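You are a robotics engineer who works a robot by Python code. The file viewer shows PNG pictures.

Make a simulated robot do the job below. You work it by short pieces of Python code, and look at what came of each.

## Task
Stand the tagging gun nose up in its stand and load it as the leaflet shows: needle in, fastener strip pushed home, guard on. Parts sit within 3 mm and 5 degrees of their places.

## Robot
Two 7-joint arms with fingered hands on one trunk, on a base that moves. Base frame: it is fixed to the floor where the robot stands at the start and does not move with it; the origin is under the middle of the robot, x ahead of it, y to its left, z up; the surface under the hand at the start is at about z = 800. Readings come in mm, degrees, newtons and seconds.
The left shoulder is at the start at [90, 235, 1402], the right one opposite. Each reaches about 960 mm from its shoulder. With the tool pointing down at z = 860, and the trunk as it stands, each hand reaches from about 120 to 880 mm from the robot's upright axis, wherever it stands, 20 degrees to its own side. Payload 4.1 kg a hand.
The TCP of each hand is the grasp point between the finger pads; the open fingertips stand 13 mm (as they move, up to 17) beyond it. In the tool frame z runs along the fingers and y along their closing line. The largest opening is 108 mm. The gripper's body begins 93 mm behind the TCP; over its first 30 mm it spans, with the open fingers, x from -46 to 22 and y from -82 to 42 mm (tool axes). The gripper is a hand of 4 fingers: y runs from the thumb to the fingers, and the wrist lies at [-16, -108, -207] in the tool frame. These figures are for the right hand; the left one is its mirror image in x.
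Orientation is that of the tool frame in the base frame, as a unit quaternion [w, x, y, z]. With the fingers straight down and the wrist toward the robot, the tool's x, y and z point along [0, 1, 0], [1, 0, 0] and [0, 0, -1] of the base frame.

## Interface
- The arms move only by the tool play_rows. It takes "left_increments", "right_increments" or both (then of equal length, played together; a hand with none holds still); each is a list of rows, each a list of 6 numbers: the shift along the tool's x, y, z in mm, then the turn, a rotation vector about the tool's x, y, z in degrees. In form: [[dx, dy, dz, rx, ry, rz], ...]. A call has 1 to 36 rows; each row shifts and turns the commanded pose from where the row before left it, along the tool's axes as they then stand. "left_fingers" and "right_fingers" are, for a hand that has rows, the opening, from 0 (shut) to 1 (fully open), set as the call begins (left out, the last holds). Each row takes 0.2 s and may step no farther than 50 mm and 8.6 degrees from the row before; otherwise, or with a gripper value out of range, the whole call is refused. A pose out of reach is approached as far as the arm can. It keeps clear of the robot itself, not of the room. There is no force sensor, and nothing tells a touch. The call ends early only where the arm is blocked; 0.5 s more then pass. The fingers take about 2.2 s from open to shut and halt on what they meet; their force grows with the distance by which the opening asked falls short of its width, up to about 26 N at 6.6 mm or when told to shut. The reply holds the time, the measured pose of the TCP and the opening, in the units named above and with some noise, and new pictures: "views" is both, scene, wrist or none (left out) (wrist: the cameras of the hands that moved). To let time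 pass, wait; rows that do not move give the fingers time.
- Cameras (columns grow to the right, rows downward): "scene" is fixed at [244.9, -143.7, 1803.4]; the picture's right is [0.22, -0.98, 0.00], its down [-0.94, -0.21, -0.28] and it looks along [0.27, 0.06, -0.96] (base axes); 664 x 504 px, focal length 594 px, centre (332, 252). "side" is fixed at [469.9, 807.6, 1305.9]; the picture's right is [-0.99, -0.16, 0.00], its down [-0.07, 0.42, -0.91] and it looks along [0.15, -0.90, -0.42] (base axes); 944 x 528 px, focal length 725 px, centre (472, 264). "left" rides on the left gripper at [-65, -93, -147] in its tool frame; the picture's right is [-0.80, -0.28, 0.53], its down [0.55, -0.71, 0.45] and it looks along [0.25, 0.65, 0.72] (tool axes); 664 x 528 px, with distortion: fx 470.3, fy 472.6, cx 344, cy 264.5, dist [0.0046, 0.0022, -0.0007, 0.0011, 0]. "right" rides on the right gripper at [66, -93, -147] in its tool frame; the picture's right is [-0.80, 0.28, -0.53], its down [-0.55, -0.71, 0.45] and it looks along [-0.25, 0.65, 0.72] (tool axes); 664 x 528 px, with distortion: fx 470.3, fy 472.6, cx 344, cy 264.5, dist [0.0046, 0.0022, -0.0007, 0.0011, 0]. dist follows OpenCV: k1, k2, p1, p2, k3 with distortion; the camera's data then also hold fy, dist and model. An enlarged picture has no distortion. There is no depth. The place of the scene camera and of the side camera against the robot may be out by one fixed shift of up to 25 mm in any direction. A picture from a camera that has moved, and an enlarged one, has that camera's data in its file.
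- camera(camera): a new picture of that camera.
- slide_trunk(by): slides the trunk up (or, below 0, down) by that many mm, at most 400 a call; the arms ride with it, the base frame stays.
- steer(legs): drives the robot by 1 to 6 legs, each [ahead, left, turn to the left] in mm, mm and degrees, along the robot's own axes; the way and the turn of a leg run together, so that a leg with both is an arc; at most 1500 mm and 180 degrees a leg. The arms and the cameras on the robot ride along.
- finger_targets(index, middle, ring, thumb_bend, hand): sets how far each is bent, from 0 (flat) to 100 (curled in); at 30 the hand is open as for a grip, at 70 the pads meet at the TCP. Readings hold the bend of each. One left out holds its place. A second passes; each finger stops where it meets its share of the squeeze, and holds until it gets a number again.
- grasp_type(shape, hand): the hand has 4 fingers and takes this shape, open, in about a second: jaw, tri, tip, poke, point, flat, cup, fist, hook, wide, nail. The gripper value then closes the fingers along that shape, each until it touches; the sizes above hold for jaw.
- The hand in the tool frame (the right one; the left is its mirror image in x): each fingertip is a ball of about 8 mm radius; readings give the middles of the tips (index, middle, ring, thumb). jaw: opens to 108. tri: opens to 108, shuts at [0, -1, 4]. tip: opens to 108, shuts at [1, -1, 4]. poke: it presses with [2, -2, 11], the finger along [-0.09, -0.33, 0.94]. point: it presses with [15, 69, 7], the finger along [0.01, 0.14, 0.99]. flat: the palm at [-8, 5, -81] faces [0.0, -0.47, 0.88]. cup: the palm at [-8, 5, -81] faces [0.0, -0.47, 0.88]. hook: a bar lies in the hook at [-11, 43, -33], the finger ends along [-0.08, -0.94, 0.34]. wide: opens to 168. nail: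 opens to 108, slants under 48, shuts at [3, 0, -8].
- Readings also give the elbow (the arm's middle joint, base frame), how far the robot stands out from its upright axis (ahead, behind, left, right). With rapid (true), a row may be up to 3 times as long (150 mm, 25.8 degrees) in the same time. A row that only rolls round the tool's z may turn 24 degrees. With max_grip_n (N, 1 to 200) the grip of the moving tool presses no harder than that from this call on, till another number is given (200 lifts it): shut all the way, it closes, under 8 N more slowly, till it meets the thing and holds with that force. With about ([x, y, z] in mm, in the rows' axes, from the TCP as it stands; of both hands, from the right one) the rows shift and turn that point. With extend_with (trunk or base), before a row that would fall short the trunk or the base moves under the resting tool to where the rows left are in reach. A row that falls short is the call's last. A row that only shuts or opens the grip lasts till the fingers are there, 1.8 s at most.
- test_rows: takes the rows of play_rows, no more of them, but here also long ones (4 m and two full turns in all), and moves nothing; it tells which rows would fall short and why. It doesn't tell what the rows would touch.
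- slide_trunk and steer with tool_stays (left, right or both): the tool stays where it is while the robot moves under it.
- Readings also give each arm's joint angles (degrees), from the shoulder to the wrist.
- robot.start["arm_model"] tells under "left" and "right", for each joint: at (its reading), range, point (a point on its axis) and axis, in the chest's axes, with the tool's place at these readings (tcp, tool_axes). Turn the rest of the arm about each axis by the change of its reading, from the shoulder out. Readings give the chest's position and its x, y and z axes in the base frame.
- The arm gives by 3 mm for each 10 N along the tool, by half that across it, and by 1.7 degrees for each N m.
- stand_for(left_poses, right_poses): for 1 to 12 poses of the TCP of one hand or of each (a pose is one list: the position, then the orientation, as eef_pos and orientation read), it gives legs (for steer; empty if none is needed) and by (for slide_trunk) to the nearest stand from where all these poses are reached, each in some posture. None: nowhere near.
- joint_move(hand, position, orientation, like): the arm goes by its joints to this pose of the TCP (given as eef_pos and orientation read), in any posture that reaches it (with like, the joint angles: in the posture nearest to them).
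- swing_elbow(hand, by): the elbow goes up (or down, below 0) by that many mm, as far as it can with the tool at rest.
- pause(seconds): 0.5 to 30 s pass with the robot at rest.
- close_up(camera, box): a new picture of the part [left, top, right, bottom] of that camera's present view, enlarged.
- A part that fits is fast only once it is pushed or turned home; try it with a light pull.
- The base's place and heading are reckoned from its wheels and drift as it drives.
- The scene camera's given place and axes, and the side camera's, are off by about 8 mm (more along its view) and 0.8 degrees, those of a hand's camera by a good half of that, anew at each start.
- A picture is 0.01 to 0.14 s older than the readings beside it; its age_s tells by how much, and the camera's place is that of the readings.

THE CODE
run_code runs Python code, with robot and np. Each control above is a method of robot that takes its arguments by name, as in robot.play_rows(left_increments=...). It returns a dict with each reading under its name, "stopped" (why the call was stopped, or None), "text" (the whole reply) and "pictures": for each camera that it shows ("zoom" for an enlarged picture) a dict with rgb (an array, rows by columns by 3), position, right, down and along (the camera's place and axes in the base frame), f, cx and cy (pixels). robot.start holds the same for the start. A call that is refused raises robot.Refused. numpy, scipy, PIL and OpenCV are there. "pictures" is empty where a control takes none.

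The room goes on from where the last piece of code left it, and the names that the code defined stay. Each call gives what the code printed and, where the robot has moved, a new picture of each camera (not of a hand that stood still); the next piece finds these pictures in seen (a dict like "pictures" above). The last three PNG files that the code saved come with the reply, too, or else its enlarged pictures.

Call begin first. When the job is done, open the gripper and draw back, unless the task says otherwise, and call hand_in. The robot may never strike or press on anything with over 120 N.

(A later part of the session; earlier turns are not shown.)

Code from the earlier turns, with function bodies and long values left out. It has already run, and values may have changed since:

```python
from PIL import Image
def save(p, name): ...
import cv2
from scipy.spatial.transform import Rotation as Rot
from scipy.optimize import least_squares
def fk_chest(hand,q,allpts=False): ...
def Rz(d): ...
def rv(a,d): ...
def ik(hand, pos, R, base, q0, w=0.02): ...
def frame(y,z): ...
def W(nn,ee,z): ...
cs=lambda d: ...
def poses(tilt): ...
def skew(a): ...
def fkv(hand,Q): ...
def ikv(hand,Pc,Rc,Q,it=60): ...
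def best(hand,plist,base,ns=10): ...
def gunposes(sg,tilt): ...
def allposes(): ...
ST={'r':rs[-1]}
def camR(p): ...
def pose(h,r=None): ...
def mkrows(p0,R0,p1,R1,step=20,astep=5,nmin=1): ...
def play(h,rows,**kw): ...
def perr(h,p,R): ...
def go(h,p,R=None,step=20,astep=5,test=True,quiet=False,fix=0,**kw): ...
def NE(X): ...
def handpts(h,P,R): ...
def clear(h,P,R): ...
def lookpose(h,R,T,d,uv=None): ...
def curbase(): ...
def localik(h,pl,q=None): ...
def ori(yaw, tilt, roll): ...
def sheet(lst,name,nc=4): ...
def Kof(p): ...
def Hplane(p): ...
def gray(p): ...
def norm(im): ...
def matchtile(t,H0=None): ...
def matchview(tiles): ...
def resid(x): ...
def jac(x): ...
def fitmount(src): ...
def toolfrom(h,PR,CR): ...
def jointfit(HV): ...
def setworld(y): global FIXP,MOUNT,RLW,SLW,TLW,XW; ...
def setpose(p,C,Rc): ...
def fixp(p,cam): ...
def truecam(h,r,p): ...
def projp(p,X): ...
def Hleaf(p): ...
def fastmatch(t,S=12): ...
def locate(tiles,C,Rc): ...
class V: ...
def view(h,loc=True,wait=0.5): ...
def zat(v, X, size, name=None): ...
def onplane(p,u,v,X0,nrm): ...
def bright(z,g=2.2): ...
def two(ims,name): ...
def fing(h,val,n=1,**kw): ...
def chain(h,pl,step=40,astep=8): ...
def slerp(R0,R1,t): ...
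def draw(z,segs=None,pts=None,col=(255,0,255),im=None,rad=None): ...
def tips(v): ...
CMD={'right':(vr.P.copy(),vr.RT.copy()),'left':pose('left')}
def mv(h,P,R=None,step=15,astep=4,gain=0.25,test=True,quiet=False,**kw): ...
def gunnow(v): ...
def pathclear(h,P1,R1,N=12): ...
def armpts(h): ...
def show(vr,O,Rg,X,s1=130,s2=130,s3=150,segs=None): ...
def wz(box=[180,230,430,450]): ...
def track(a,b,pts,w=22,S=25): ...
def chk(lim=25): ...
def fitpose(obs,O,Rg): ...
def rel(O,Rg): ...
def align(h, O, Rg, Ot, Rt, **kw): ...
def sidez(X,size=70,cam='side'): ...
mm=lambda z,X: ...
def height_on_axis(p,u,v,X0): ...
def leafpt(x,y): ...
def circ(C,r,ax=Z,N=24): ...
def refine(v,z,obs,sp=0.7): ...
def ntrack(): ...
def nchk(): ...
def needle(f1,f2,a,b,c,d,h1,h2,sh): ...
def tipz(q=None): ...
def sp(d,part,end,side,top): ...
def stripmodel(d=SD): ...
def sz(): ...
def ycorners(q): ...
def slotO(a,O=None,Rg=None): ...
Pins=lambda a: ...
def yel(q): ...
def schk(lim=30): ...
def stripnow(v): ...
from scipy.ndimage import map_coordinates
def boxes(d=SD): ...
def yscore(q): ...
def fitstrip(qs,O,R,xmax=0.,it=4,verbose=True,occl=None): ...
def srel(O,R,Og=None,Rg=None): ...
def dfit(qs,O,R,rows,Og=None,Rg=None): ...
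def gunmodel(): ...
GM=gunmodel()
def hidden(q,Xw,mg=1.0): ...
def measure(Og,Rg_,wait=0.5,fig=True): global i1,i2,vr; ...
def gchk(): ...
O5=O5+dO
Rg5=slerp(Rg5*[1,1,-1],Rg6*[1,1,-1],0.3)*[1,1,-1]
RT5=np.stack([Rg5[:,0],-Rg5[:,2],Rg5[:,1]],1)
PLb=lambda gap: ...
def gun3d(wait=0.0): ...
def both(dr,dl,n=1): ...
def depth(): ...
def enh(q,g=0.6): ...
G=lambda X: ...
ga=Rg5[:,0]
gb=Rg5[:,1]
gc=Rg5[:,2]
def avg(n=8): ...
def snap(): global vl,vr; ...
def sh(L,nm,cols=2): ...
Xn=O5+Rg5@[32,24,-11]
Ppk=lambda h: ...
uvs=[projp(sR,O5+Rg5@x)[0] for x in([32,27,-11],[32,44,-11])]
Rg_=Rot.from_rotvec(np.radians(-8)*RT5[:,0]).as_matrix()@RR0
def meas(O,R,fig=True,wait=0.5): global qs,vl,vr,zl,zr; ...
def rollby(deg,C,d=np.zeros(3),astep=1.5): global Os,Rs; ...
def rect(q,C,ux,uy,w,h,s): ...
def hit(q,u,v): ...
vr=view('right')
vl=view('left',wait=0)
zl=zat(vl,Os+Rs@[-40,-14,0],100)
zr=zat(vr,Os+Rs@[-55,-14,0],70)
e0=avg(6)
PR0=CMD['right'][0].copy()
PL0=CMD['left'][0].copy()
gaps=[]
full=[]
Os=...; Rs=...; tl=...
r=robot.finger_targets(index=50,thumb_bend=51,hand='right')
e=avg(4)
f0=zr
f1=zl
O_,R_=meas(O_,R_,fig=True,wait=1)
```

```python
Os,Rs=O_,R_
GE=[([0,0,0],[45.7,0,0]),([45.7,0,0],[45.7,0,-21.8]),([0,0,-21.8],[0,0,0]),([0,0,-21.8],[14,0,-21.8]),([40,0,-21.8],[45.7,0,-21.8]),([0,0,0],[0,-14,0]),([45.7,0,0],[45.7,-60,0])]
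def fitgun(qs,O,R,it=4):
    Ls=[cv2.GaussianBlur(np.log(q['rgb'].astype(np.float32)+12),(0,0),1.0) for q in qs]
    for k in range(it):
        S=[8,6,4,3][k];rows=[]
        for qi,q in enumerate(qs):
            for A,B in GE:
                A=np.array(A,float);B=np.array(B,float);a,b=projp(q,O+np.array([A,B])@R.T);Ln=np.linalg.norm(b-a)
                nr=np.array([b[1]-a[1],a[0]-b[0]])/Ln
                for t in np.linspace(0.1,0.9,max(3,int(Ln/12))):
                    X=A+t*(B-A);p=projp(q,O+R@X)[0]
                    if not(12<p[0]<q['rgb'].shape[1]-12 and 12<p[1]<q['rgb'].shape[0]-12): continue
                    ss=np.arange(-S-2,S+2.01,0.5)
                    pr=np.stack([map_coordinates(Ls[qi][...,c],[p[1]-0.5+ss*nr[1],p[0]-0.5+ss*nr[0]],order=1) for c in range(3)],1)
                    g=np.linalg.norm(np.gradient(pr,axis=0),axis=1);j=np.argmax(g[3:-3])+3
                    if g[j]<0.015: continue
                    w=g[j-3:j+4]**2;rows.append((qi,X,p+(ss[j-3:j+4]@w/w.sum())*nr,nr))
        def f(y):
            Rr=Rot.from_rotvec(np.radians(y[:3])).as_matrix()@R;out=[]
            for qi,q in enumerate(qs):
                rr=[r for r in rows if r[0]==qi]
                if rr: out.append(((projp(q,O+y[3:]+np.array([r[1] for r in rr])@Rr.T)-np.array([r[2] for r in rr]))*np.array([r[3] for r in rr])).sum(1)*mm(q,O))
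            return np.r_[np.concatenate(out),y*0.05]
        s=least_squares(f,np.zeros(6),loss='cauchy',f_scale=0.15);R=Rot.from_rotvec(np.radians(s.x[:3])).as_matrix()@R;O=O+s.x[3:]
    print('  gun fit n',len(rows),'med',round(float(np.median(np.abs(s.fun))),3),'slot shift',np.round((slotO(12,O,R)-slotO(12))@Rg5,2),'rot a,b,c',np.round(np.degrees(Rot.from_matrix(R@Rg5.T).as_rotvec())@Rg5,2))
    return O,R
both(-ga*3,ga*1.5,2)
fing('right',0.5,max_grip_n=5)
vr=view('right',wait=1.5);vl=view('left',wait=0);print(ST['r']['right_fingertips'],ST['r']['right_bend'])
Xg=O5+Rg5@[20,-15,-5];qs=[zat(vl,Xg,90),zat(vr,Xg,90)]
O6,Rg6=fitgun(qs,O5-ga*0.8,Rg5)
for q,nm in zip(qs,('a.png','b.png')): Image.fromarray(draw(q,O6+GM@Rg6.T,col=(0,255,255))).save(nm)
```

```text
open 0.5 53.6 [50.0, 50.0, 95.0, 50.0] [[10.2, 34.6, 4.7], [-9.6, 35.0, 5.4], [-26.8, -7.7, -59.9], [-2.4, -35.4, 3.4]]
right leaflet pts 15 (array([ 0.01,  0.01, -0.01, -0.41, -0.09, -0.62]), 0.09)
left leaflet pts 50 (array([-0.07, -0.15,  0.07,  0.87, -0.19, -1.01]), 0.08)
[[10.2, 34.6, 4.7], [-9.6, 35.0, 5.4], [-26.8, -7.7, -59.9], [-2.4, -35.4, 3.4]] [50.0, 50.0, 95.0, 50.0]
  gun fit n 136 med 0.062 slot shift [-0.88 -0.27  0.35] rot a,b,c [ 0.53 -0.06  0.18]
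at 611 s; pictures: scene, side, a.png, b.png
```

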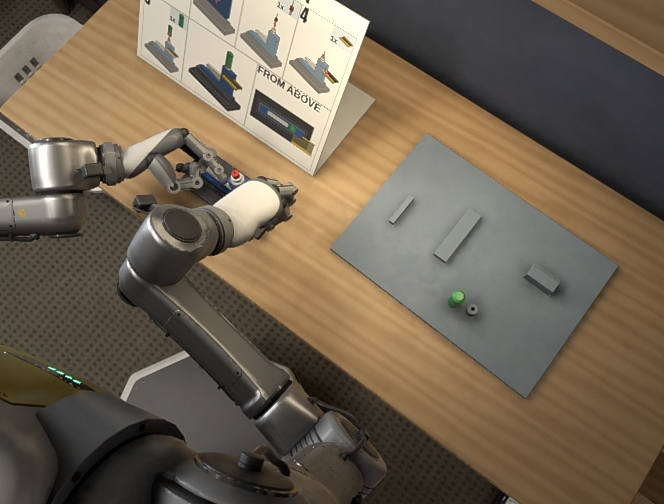

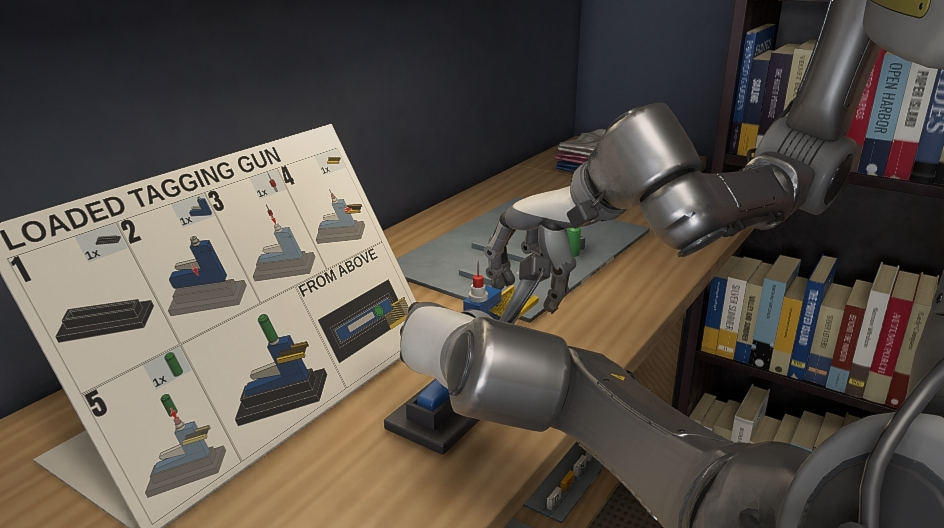

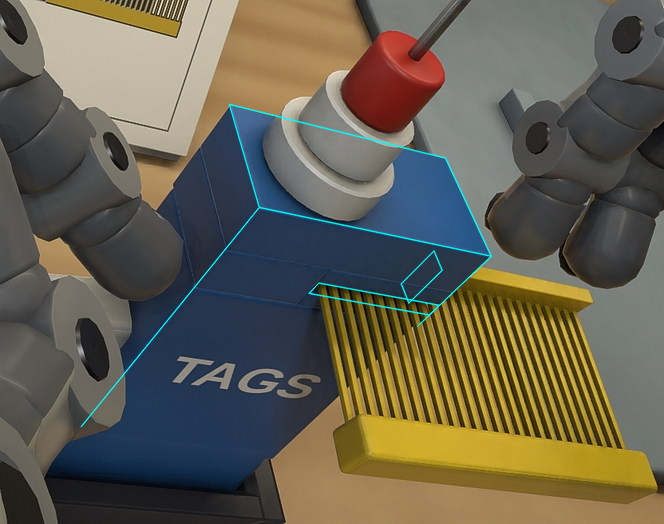

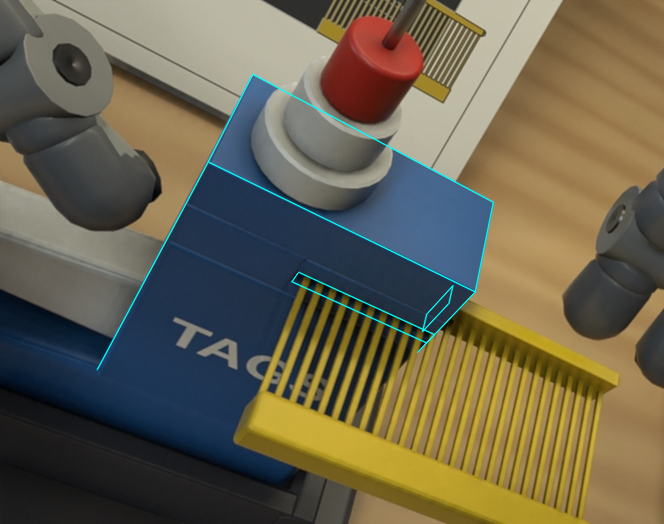

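```python
O5old=O5.copy();O5=O5+Rg5@[-0.88,0,0.3];Xs=slotO(24.5)+RT5@[-18,-12,0]
sR=sidez(Xn,62)
def meas(O,R,fig=True,wait=0.5,gun=False):
    global vr,vl,zl,zr,qs
    vr=view('right',wait=wait);vl=view('left',wait=0)
    Xc=O+R@[-22,-14,0];zl=zat(vl,Xc,100); zr=zat(vr,Xc,100); qs=[zl,zr]
    O2,R2,rows=fitstrip(qs,O,R,it=6,occl=lambda qi,bi,X:hidden(qs[qi],O+R@X)); d,w=srel(O2,R2)
    t=track(sR,sidez(Xn,62),uvs[:1],w=30,S=60)[0]
    print('  gun px',t,'tips',G(tips(vr)[[0,1,3]]).tolist(),'w',ST['r']['right_grip_width'])
    if gun: fitgun([zat(vl,Xg,90),zat(vr,Xg,90)],O5,Rg5)
    if fig: dfit(qs,O2,R2,rows)
    return O2,R2
off=vr.P-CMD['right'][0];print(off@Rg5)
Pg=O5+Rg5@[-24,-15.6,9.8]
mv('right',Pg-off-ga*8,Rg_,gain=0,step=4,astep=3)
vr=view('right');print('true',G(vr.P),G(tips(vr)))
both(Pg-vr.P,0*ga,3)
vr=view('right');print('true',G(vr.P),G(tips(vr)))
fing('right',0.0,max_grip_n=6)
Os,Rs=meas(Os,Rs,wait=1,gun=True)
```

```text
[ 0.36 -0.82 -0.33]
right at [528.3  42.1 901.7] err [-0.32 -0.28  0.53] [ 0.46  0.15 -0.22] q [6, 15, -66, 110, -35, -95, 82] w 53.8
right leaflet pts 20 (array([-0.08,  0.  ,  0.06, -0.4 , -0.35, -0.35]), 0.08)
true [-32.9 -15.4  10. ] [[-24.2 -14.3 -25.3]
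 [-44.  -14.6 -25. ]
 [-57.9  42.8  28.8]
 [-34.  -24.7  44.4]]
right leaflet pts 22 (array([-0.07, -0.04, -0.03, -0.12, -0.08, -0.7 ]), 0.08)
true [-23.6 -15.5   9.9] [[-14.9 -14.4 -25.4]
 [-34.7 -14.7 -25. ]
 [-48.5  42.7  28.8]
 [-24.6 -24.8  44.3]]
open 0.0 34.8 [60.0, 59.0, 96.0, 55.0] [[9.2, 21.7, 3.6], [-8.8, 22.4, 3.9], [-27.0, -7.2, -61.8], [-2.3, -27.4, 2.6]]
right leaflet pts 22 (array([-0.06, -0.03, -0.02, -0.11, -0.12, -0.63]), 0.06)
left leaflet pts 50 (array([-0.07, -0.15,  0.07,  0.85, -0.15, -1.03]), 0.08)
  strip fit n [39, 50] med 0.08
  nose along/out/up [24.52 -1.35  0.53]  rot about e,n,z [-7.85  0.52 -0.27]
  gun px (12.9, 2.8, 0.99) tips [[-14.1, -16.3, -12.7], [-33.6, -15.4, -12.4], [-25.1, -22.7, 36.5]] w 32.7
  gun fit n 138 med 0.055 slot shift [ 0.08 -0.07  1.57] rot a,b,c [-0.41 -0.15  0.19]
at 616 s; pictures: scene, right, side, a.png, b.png
```

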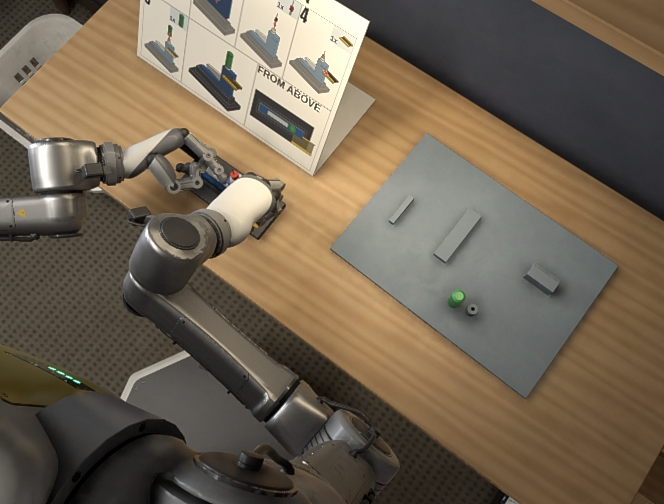

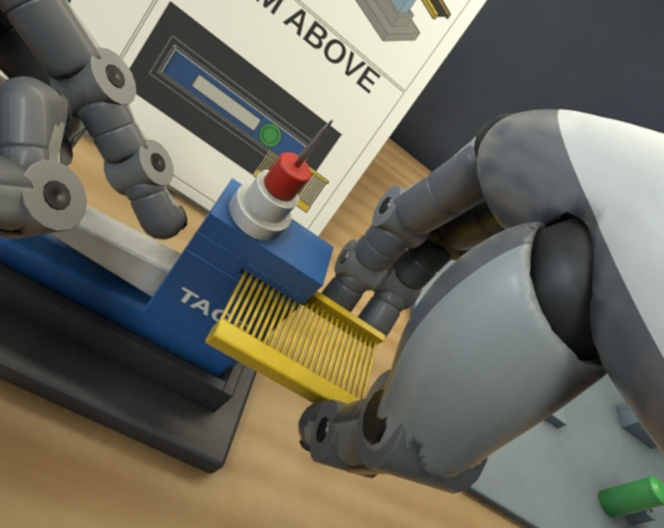

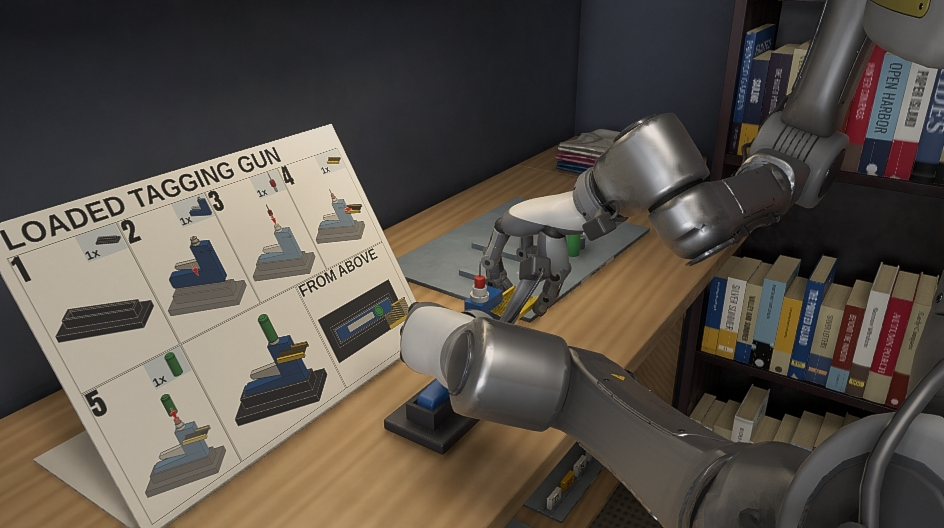

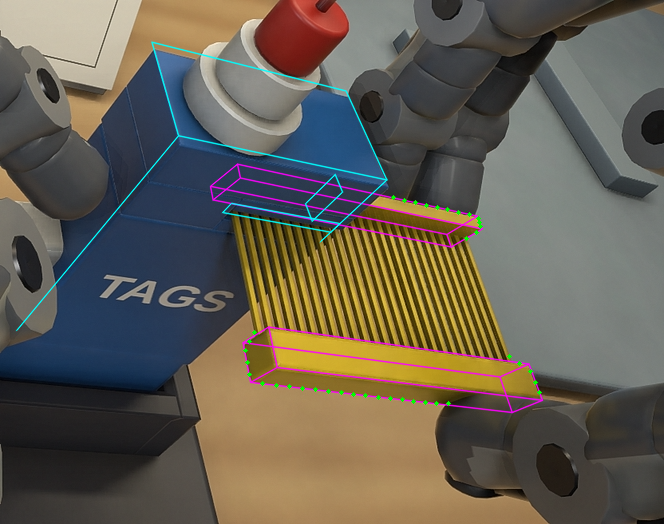

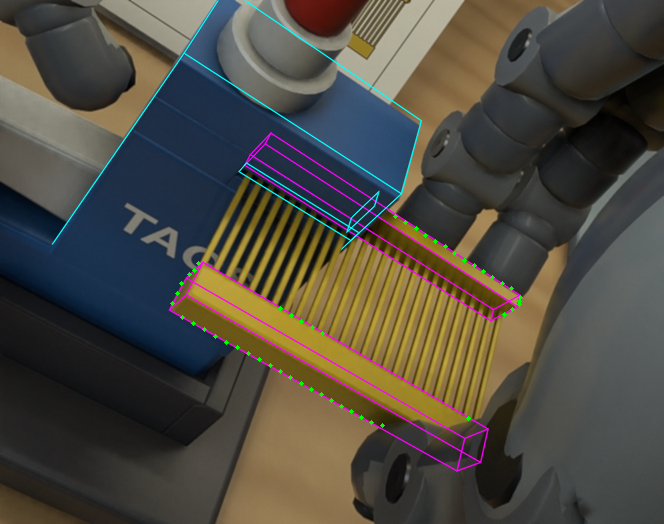

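```python
rollby(7.8,Os+Rs@[-35,0,0],-gc*1.4-ga*2.0+gb*0.3)
Os,Rs=meas(Os,Rs,fig=False)
dd=(slotO(0)-Os)@Rg5;dd[0]=0
both(Rg5@dd*0.7-ga*8,0*ga,4);Os=Os+Rg5@dd*0.7-ga*8
Os,Rs=meas(Os,Rs,fig=False)
both(-ga*9,0*ga,4);Os=Os-ga*9
Os,Rs=meas(Os,Rs,fig=True)
```

```text
right at [534.   48.1 903.5] err [0.88 0.16 0.17] [-0.08 -0.16 -0.03] q [8, 12, -61, 111, -28, -98, 77] w 32.9
right leaflet pts 20 (array([-0.04, -0.03, -0.05, -0.79,  0.29, -0.44]), 0.09)
left leaflet pts 50 (array([-0.07, -0.14,  0.07,  0.85, -0.19, -0.99]), 0.08)
  strip fit n [38, 51] med 0.084
  nose along/out/up [23.14  0.02  0.84]  rot about e,n,z [-0.37  0.77 -0.27]
  gun px (0.0, 0.1, 0.98) tips [[-15.5, -17.0, -13.7], [-35.0, -16.0, -13.6], [-26.5, -17.0, 35.9]] w 32.3
right leaflet pts 17 (array([-0.06, -0.03,  0.04, -0.25,  0.22, -0.58]), 0.08)
left leaflet pts 50 (array([-0.07, -0.15,  0.07,  0.86, -0.17, -1.02]), 0.08)
  strip fit n [40, 55] med 0.083
  nose along/out/up [15.33  0.83  0.07]  rot about e,n,z [-0.07  0.74 -0.22]
  gun px (-0.2, -0.0, 0.99) tips [[-23.3, -17.6, -14.5], [-42.8, -16.6, -14.4], [-34.3, -17.7, 35.1]] w 32.6
right leaflet pts 17 (array([-0.06, -0.07,  0.01,  0.38,  0.09, -0.67]), 0.09)
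left leaflet pts 50 (array([-0.07, -0.15,  0.07,  0.85, -0.19, -1.06]), 0.08)
  strip fit n [42, 61] med 0.056
  nose along/out/up [ 6.91  0.76 -0.14]  rot about e,n,z [ 0.41  0.69 -0.17]
  gun px (-1.0, -0.3, 0.99) tips [[-31.8, -18.0, -14.6], [-51.3, -17.1, -14.5], [-42.8, -18.1, 35.0]] w 33.3
at 622 s; pictures: scene, right, side, a.png, b.png
```

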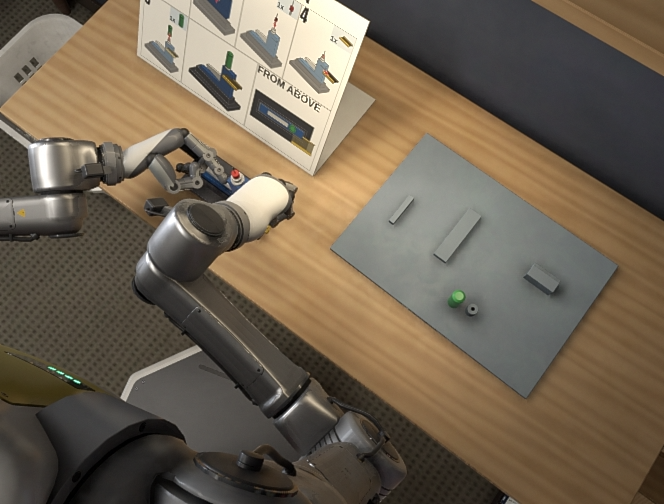

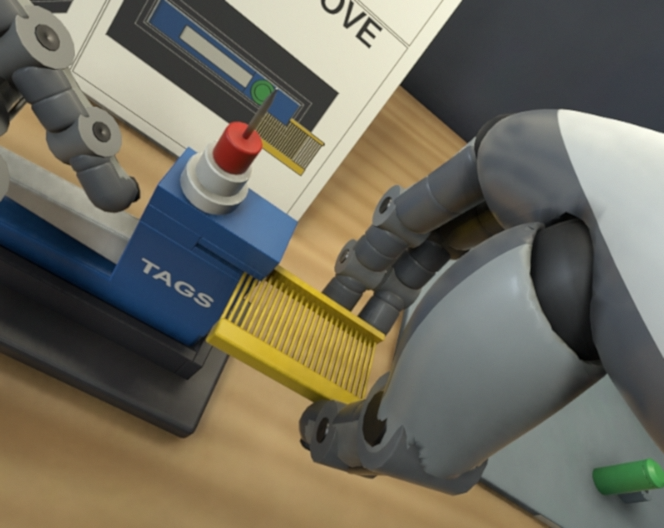

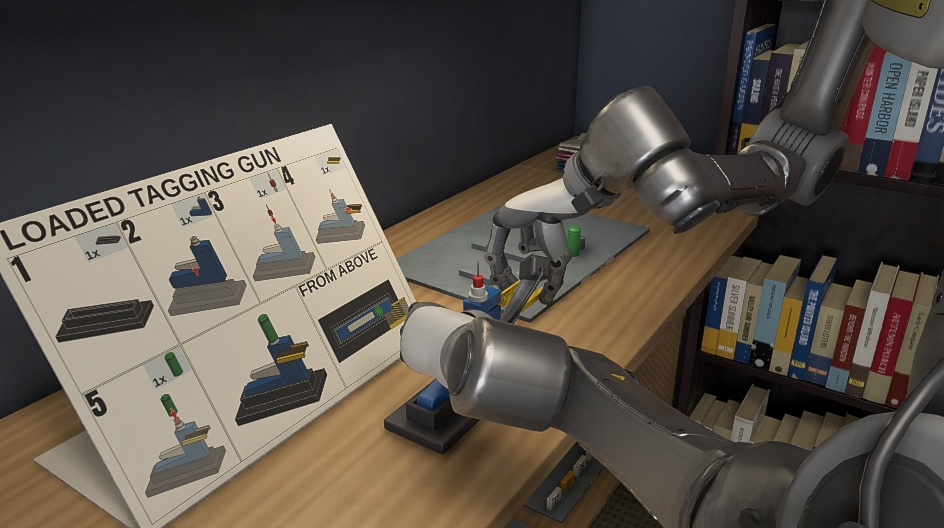

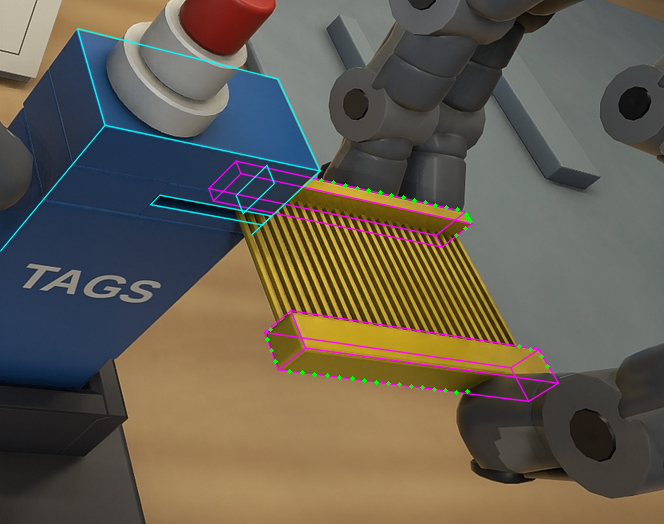

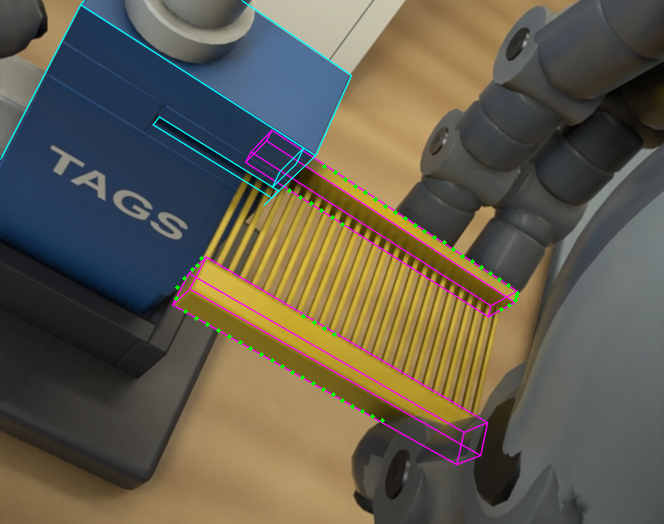

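```python
d=gc*0.6-ga*11
both(d,0*ga,5);Os=Os+d
Os,Rs=meas(Os,Rs,fig=True,wait=1.0)
```

```text
right leaflet pts 14 (array([ 0.05,  0.02, -0.06, -0.94,  0.13, -0.68]), 0.07)
left leaflet pts 50 (array([-0.06, -0.15,  0.07,  0.84, -0.19, -1.05]), 0.08)
  strip fit n [44, 65] med 0.076
  nose along/out/up [-5.18  0.98 -0.31]  rot about e,n,z [ 0.18  0.88 -0.75]
  gun px (-0.3, -0.1, 1.0) tips [[-43.3, -17.8, -14.0], [-63.5, -17.4, -13.4], [-54.3, -17.9, 35.6]] w 33.0
at 624 s; pictures: scene, right, side, a.png, b.png
```

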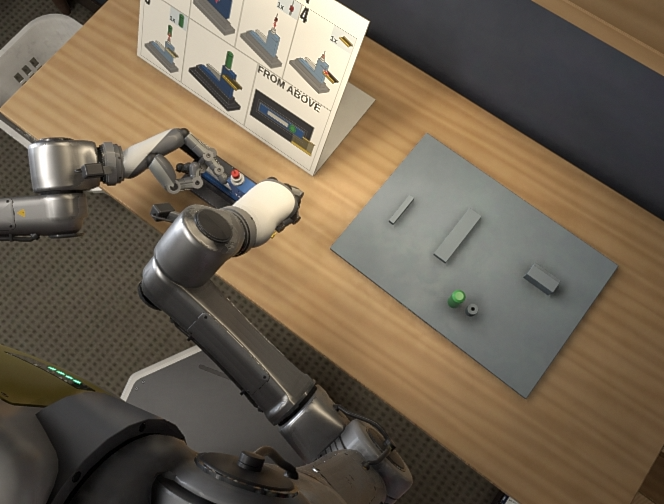

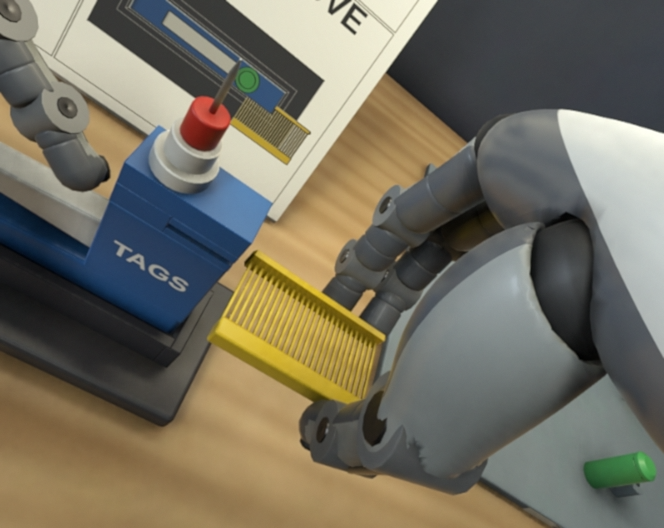

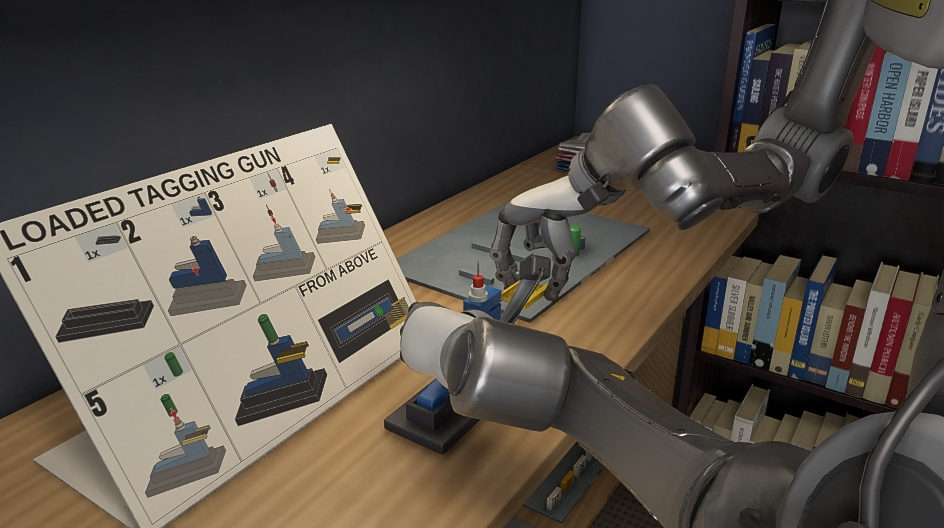

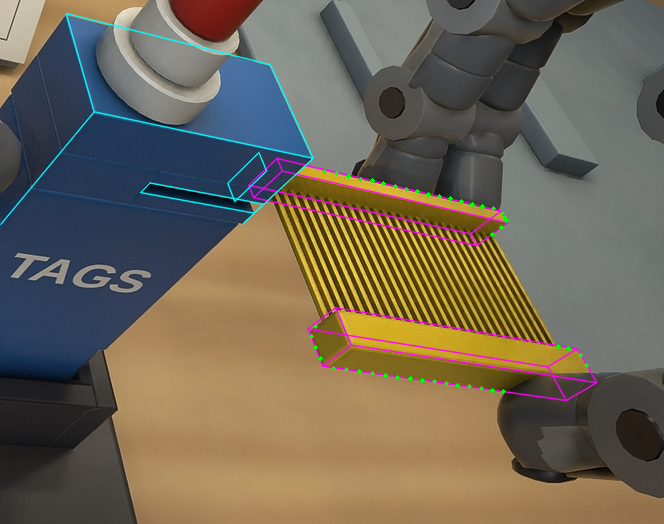

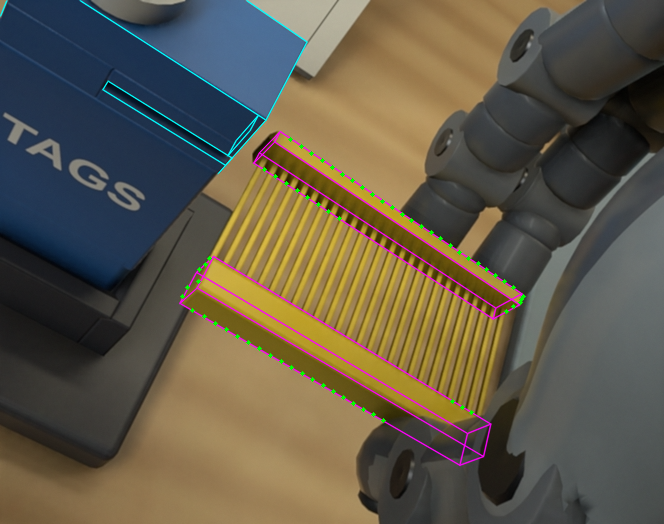

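```python
d=gc*0.8+gb*0.2+ga*2.0
both(d,0*ga,2);Os=Os+d
Os,Rs=meas(Os,Rs,fig=False)
dd=(slotO(0)-Os)@Rg5;print('offset',dd);dd[0]=0
if np.abs(dd).max()>0.35:
    both(Rg5@dd*0.8,0*ga,1);Os=Os+Rg5@dd*0.8;Os,Rs=meas(Os,Rs,fig=False)
for k in range(3):
    both(ga*2.2,0*ga,2);Os=Os+ga*2.2;ST['r']=robot.pause(seconds=0.5)
    t=track(sR,sidez(Xn,62),uvs[:1],w=30,S=60)[0];print(t)
    if abs(t[0])>4 or abs(t[1])>3: break
Os,Rs=meas(Os,Rs,fig=True)
```

```text
right leaflet pts 17 (array([-0.01, -0.04, -0.11, -0.02,  0.17,  0.08]), 0.08)
left leaflet pts 50 (array([-0.06, -0.14,  0.07,  0.85, -0.16, -1.05]), 0.08)
  strip fit n [44, 62] med 0.075
  nose along/out/up [-3.74  0.1   0.11]  rot about e,n,z [ 1.39  0.73 -0.78]
  gun px (-0.3, -0.1, 1.0) tips [[-42.1, -17.6, -13.2], [-62.3, -17.1, -12.6], [-53.1, -17.4, 36.4]] w 34.1
offset [ 3.74 -0.11  0.1 ]
(-0.3, -0.1, 1.0)
(-0.2, -0.1, 1.0)
(-0.2, -0.1, 1.0)
right leaflet pts 15 (array([-0.02, -0.07, -0.02,  0.14,  0.21, -0.57]), 0.1)
left leaflet pts 50 (array([-0.06, -0.14,  0.08,  0.86, -0.21, -1.04]), 0.08)
  strip fit n [42, 64] med 0.068
  nose along/out/up [ 3.28 -0.09  0.24]  rot about e,n,z [ 0.6   1.65 -0.34]
  gun px (-0.2, -0.1, 1.0) tips [[-35.0, -18.1, -13.3], [-54.3, -18.8, -12.5], [-45.7, -18.4, 36.9]] w 33.8
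at 631 s; pictures: scene, right, side, a.png, b.png
```

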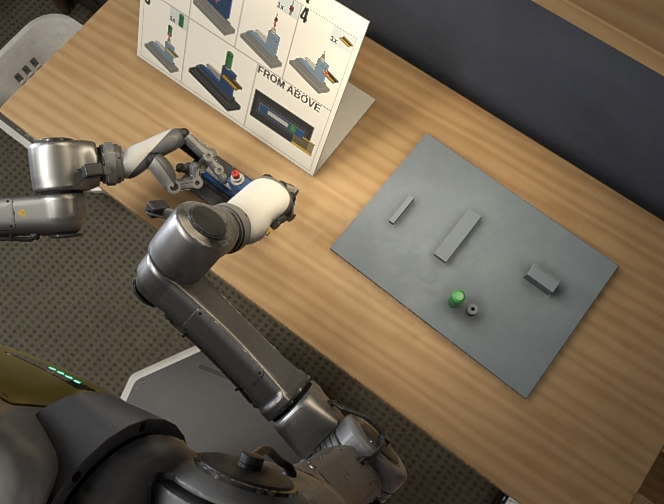

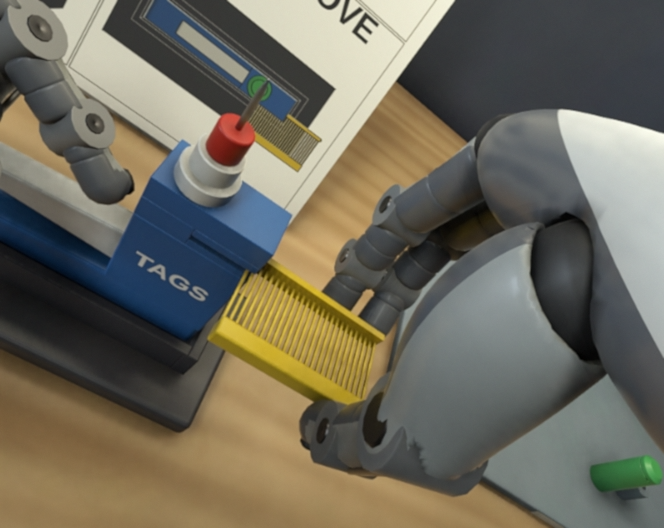

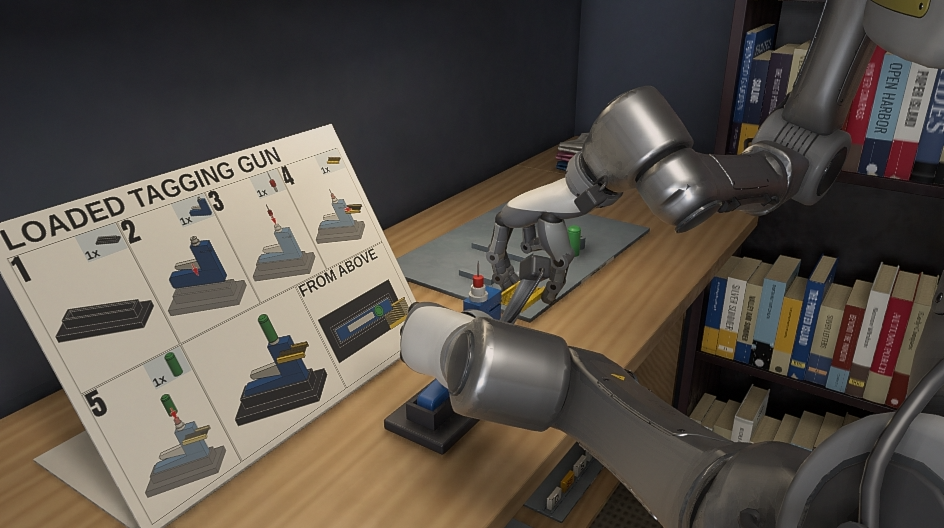

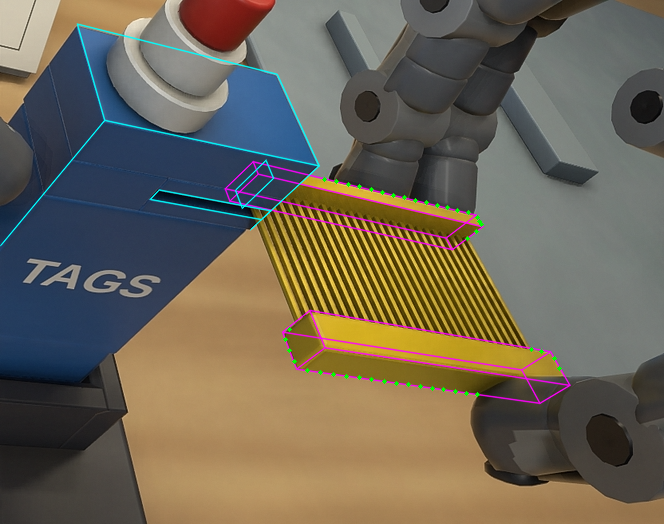

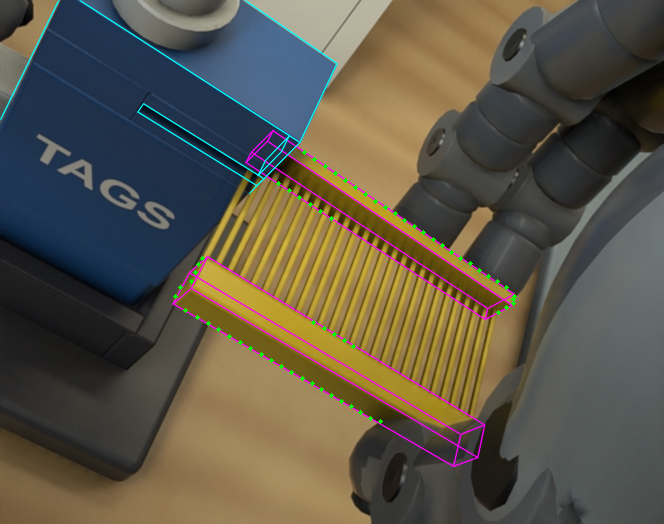

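```python
def alignS(a,k=0.8):
    global Os,Rs
    Rt=slerp(Rs,RT5,k) if False else Rot.from_rotvec(Rot.from_matrix(RT5@Rs.T).as_rotvec()*k).as_matrix()@Rs
    dd=(slotO(a)-Os)@Rg5;dd[1:]*=k;Ot=Os+Rg5@dd
    align('right',Os,Rs,Ot,Rt,test=False,step=1.5,astep=0.6,quiet=True);Os,Rs=Ot,Rt
alignS(6);Os,Rs=meas(Os,Rs,fig=False)
alignS(13,0.6);Os,Rs=meas(Os,Rs,fig=False)
alignS(19,0.6);Os,Rs=meas(Os,Rs,fig=False)
tl=G(tips(vl)[0]);print('left tip',tl)
both(0*ga,Rg5@[54.6-tl[0],-16-tl[1],-8-tl[2]],3)
gaps=[]
for k in range(4):
    both(ga*1.25,0*ga,1);Os=Os+ga*1.25;Os,Rs=meas(Os,Rs,fig=False);gaps.append(zat(vr,O5+Rg5@[22,-16,3],26))
print('left tip',G(tips(vl)[0]))
sh(gaps,'a.png');sh([zl,zr],'b.png')
```

```text
right leaflet pts 17 (array([-0.02, -0.07, -0.02, -0.74, -0.02, -0.14]), 0.08)
left leaflet pts 50 (array([-0.07, -0.15,  0.07,  0.84, -0.17, -1.06]), 0.08)
  strip fit n [41, 59] med 0.06
  nose along/out/up [ 6.17 -0.06  0.49]  rot about e,n,z [-0.24  0.24  0.25]
  gun px (-0.3, -0.1, 1.0) tips [[-32.3, -16.9, -13.7], [-51.6, -17.2, -13.0], [-43.3, -17.2, 35.6]] w 32.6
right leaflet pts 17 (array([ 0.01, -0.03, -0.05, -0.38, -0.56, -0.96]), 0.09)
left leaflet pts 50 (array([-0.07, -0.15,  0.07,  0.85, -0.2 , -1.03]), 0.08)
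  strip fit n [40, 53] med 0.051
  nose along/out/up [13.22 -0.17  0.72]  rot about e,n,z [-0.09  1.08  0.18]
  gun px (-0.2, -0.0, 0.99) tips [[-25.4, -17.6, -13.6], [-44.7, -17.4, -15.6], [-37.1, -18.0, 35.6]] w 32.8
right leaflet pts 19 (array([-0.  , -0.08, -0.07, -0.09,  0.23, -0.61]), 0.09)
left leaflet pts 50 (array([-0.07, -0.14,  0.07,  0.86, -0.17, -1.03]), 0.08)
  strip fit n [39, 50] med 0.04
  nose along/out/up [19.41  0.01 -0.21]  rot about e,n,z [ 1.81  0.31 -0.14]
  gun px (-0.1, 0.0, 0.99) tips [[-19.5, -17.8, -13.9], [-38.7, -17.9, -13.0], [-30.2, -17.3, 36.6]] w 32.9
left tip [ 57.3 -19.   -2.3]
right leaflet pts 19 (array([ 0.02, -0.03, -0.07, -0.25, -0.29, -0.88]), 0.07)
left leaflet pts 48 (array([-0.04, -0.13,  0.11, -0.42,  0.5 , -0.38]), 0.06)
  strip fit n [39, 47] med 0.041
  nose along/out/up [21.33 -0.21 -0.29]  rot about e,n,z [ 0.9   0.34 -0.11]
  gun px (-0.1, 0.1, 0.98) tips [[-17.8, -17.4, -14.2], [-36.8, -18.3, -13.0], [-28.5, -18.7, 36.0]] w 32.6
right leaflet pts 20 (array([ 0.  , -0.05, -0.07, -0.6 ,  0.47, -0.97]), 0.08)
left leaflet pts 48 (array([-0.04, -0.13,  0.11, -0.4 ,  0.5 , -0.4 ]), 0.06)
  strip fit n [38, 50] med 0.089
  nose along/out/up [21.77 -0.1  -0.51]  rot about e,n,z [ 0.65 -0.35 -0.1 ]
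  gun px (-0.2, 0.1, 0.98) tips [[-17.2, -16.7, -14.1], [-36.3, -17.6, -12.9], [-27.9, -18.0, 36.1]] w 33.1
right leaflet pts 19 (array([-0.02, -0.09, -0.1 , -0.4 , -0.49,  0.09]), 0.06)
left leaflet pts 48 (array([-0.04, -0.13,  0.11, -0.4 ,  0.48, -0.39]), 0.06)
  strip fit n [39, 50] med 0.08
  nose along/out/up [24.02 -0.34 -0.27]  rot about e,n,z [ 1.16  0.33 -0.13]
  gun px (-0.2, 0.1, 0.98) tips [[-15.2, -17.6, -14.1], [-34.2, -18.4, -12.8], [-25.7, -17.1, 36.3]] w 33.3
right leaflet pts 20 (array([ 0.03, -0.06, -0.09,  0.04, -0.06, -0.5 ]), 0.07)
left leaflet pts 48 (array([-0.04, -0.13,  0.11, -0.41,  0.47, -0.36]), 0.07)
  strip fit n [38, 45] med 0.05
  nose along/out/up [24.34 -0.2  -0.33]  rot about e,n,z [-0.2  -0.46 -0.32]
  gun px (-0.1, 0.1, 0.98) tips [[-14.6, -16.9, -13.9], [-34.3, -15.7, -13.5], [-25.4, -17.3, 36.5]] w 32.2
left tip [ 55.1 -15.9  -8.3]
at 642 s; pictures: scene, right, left, side, a.png, b.png
```

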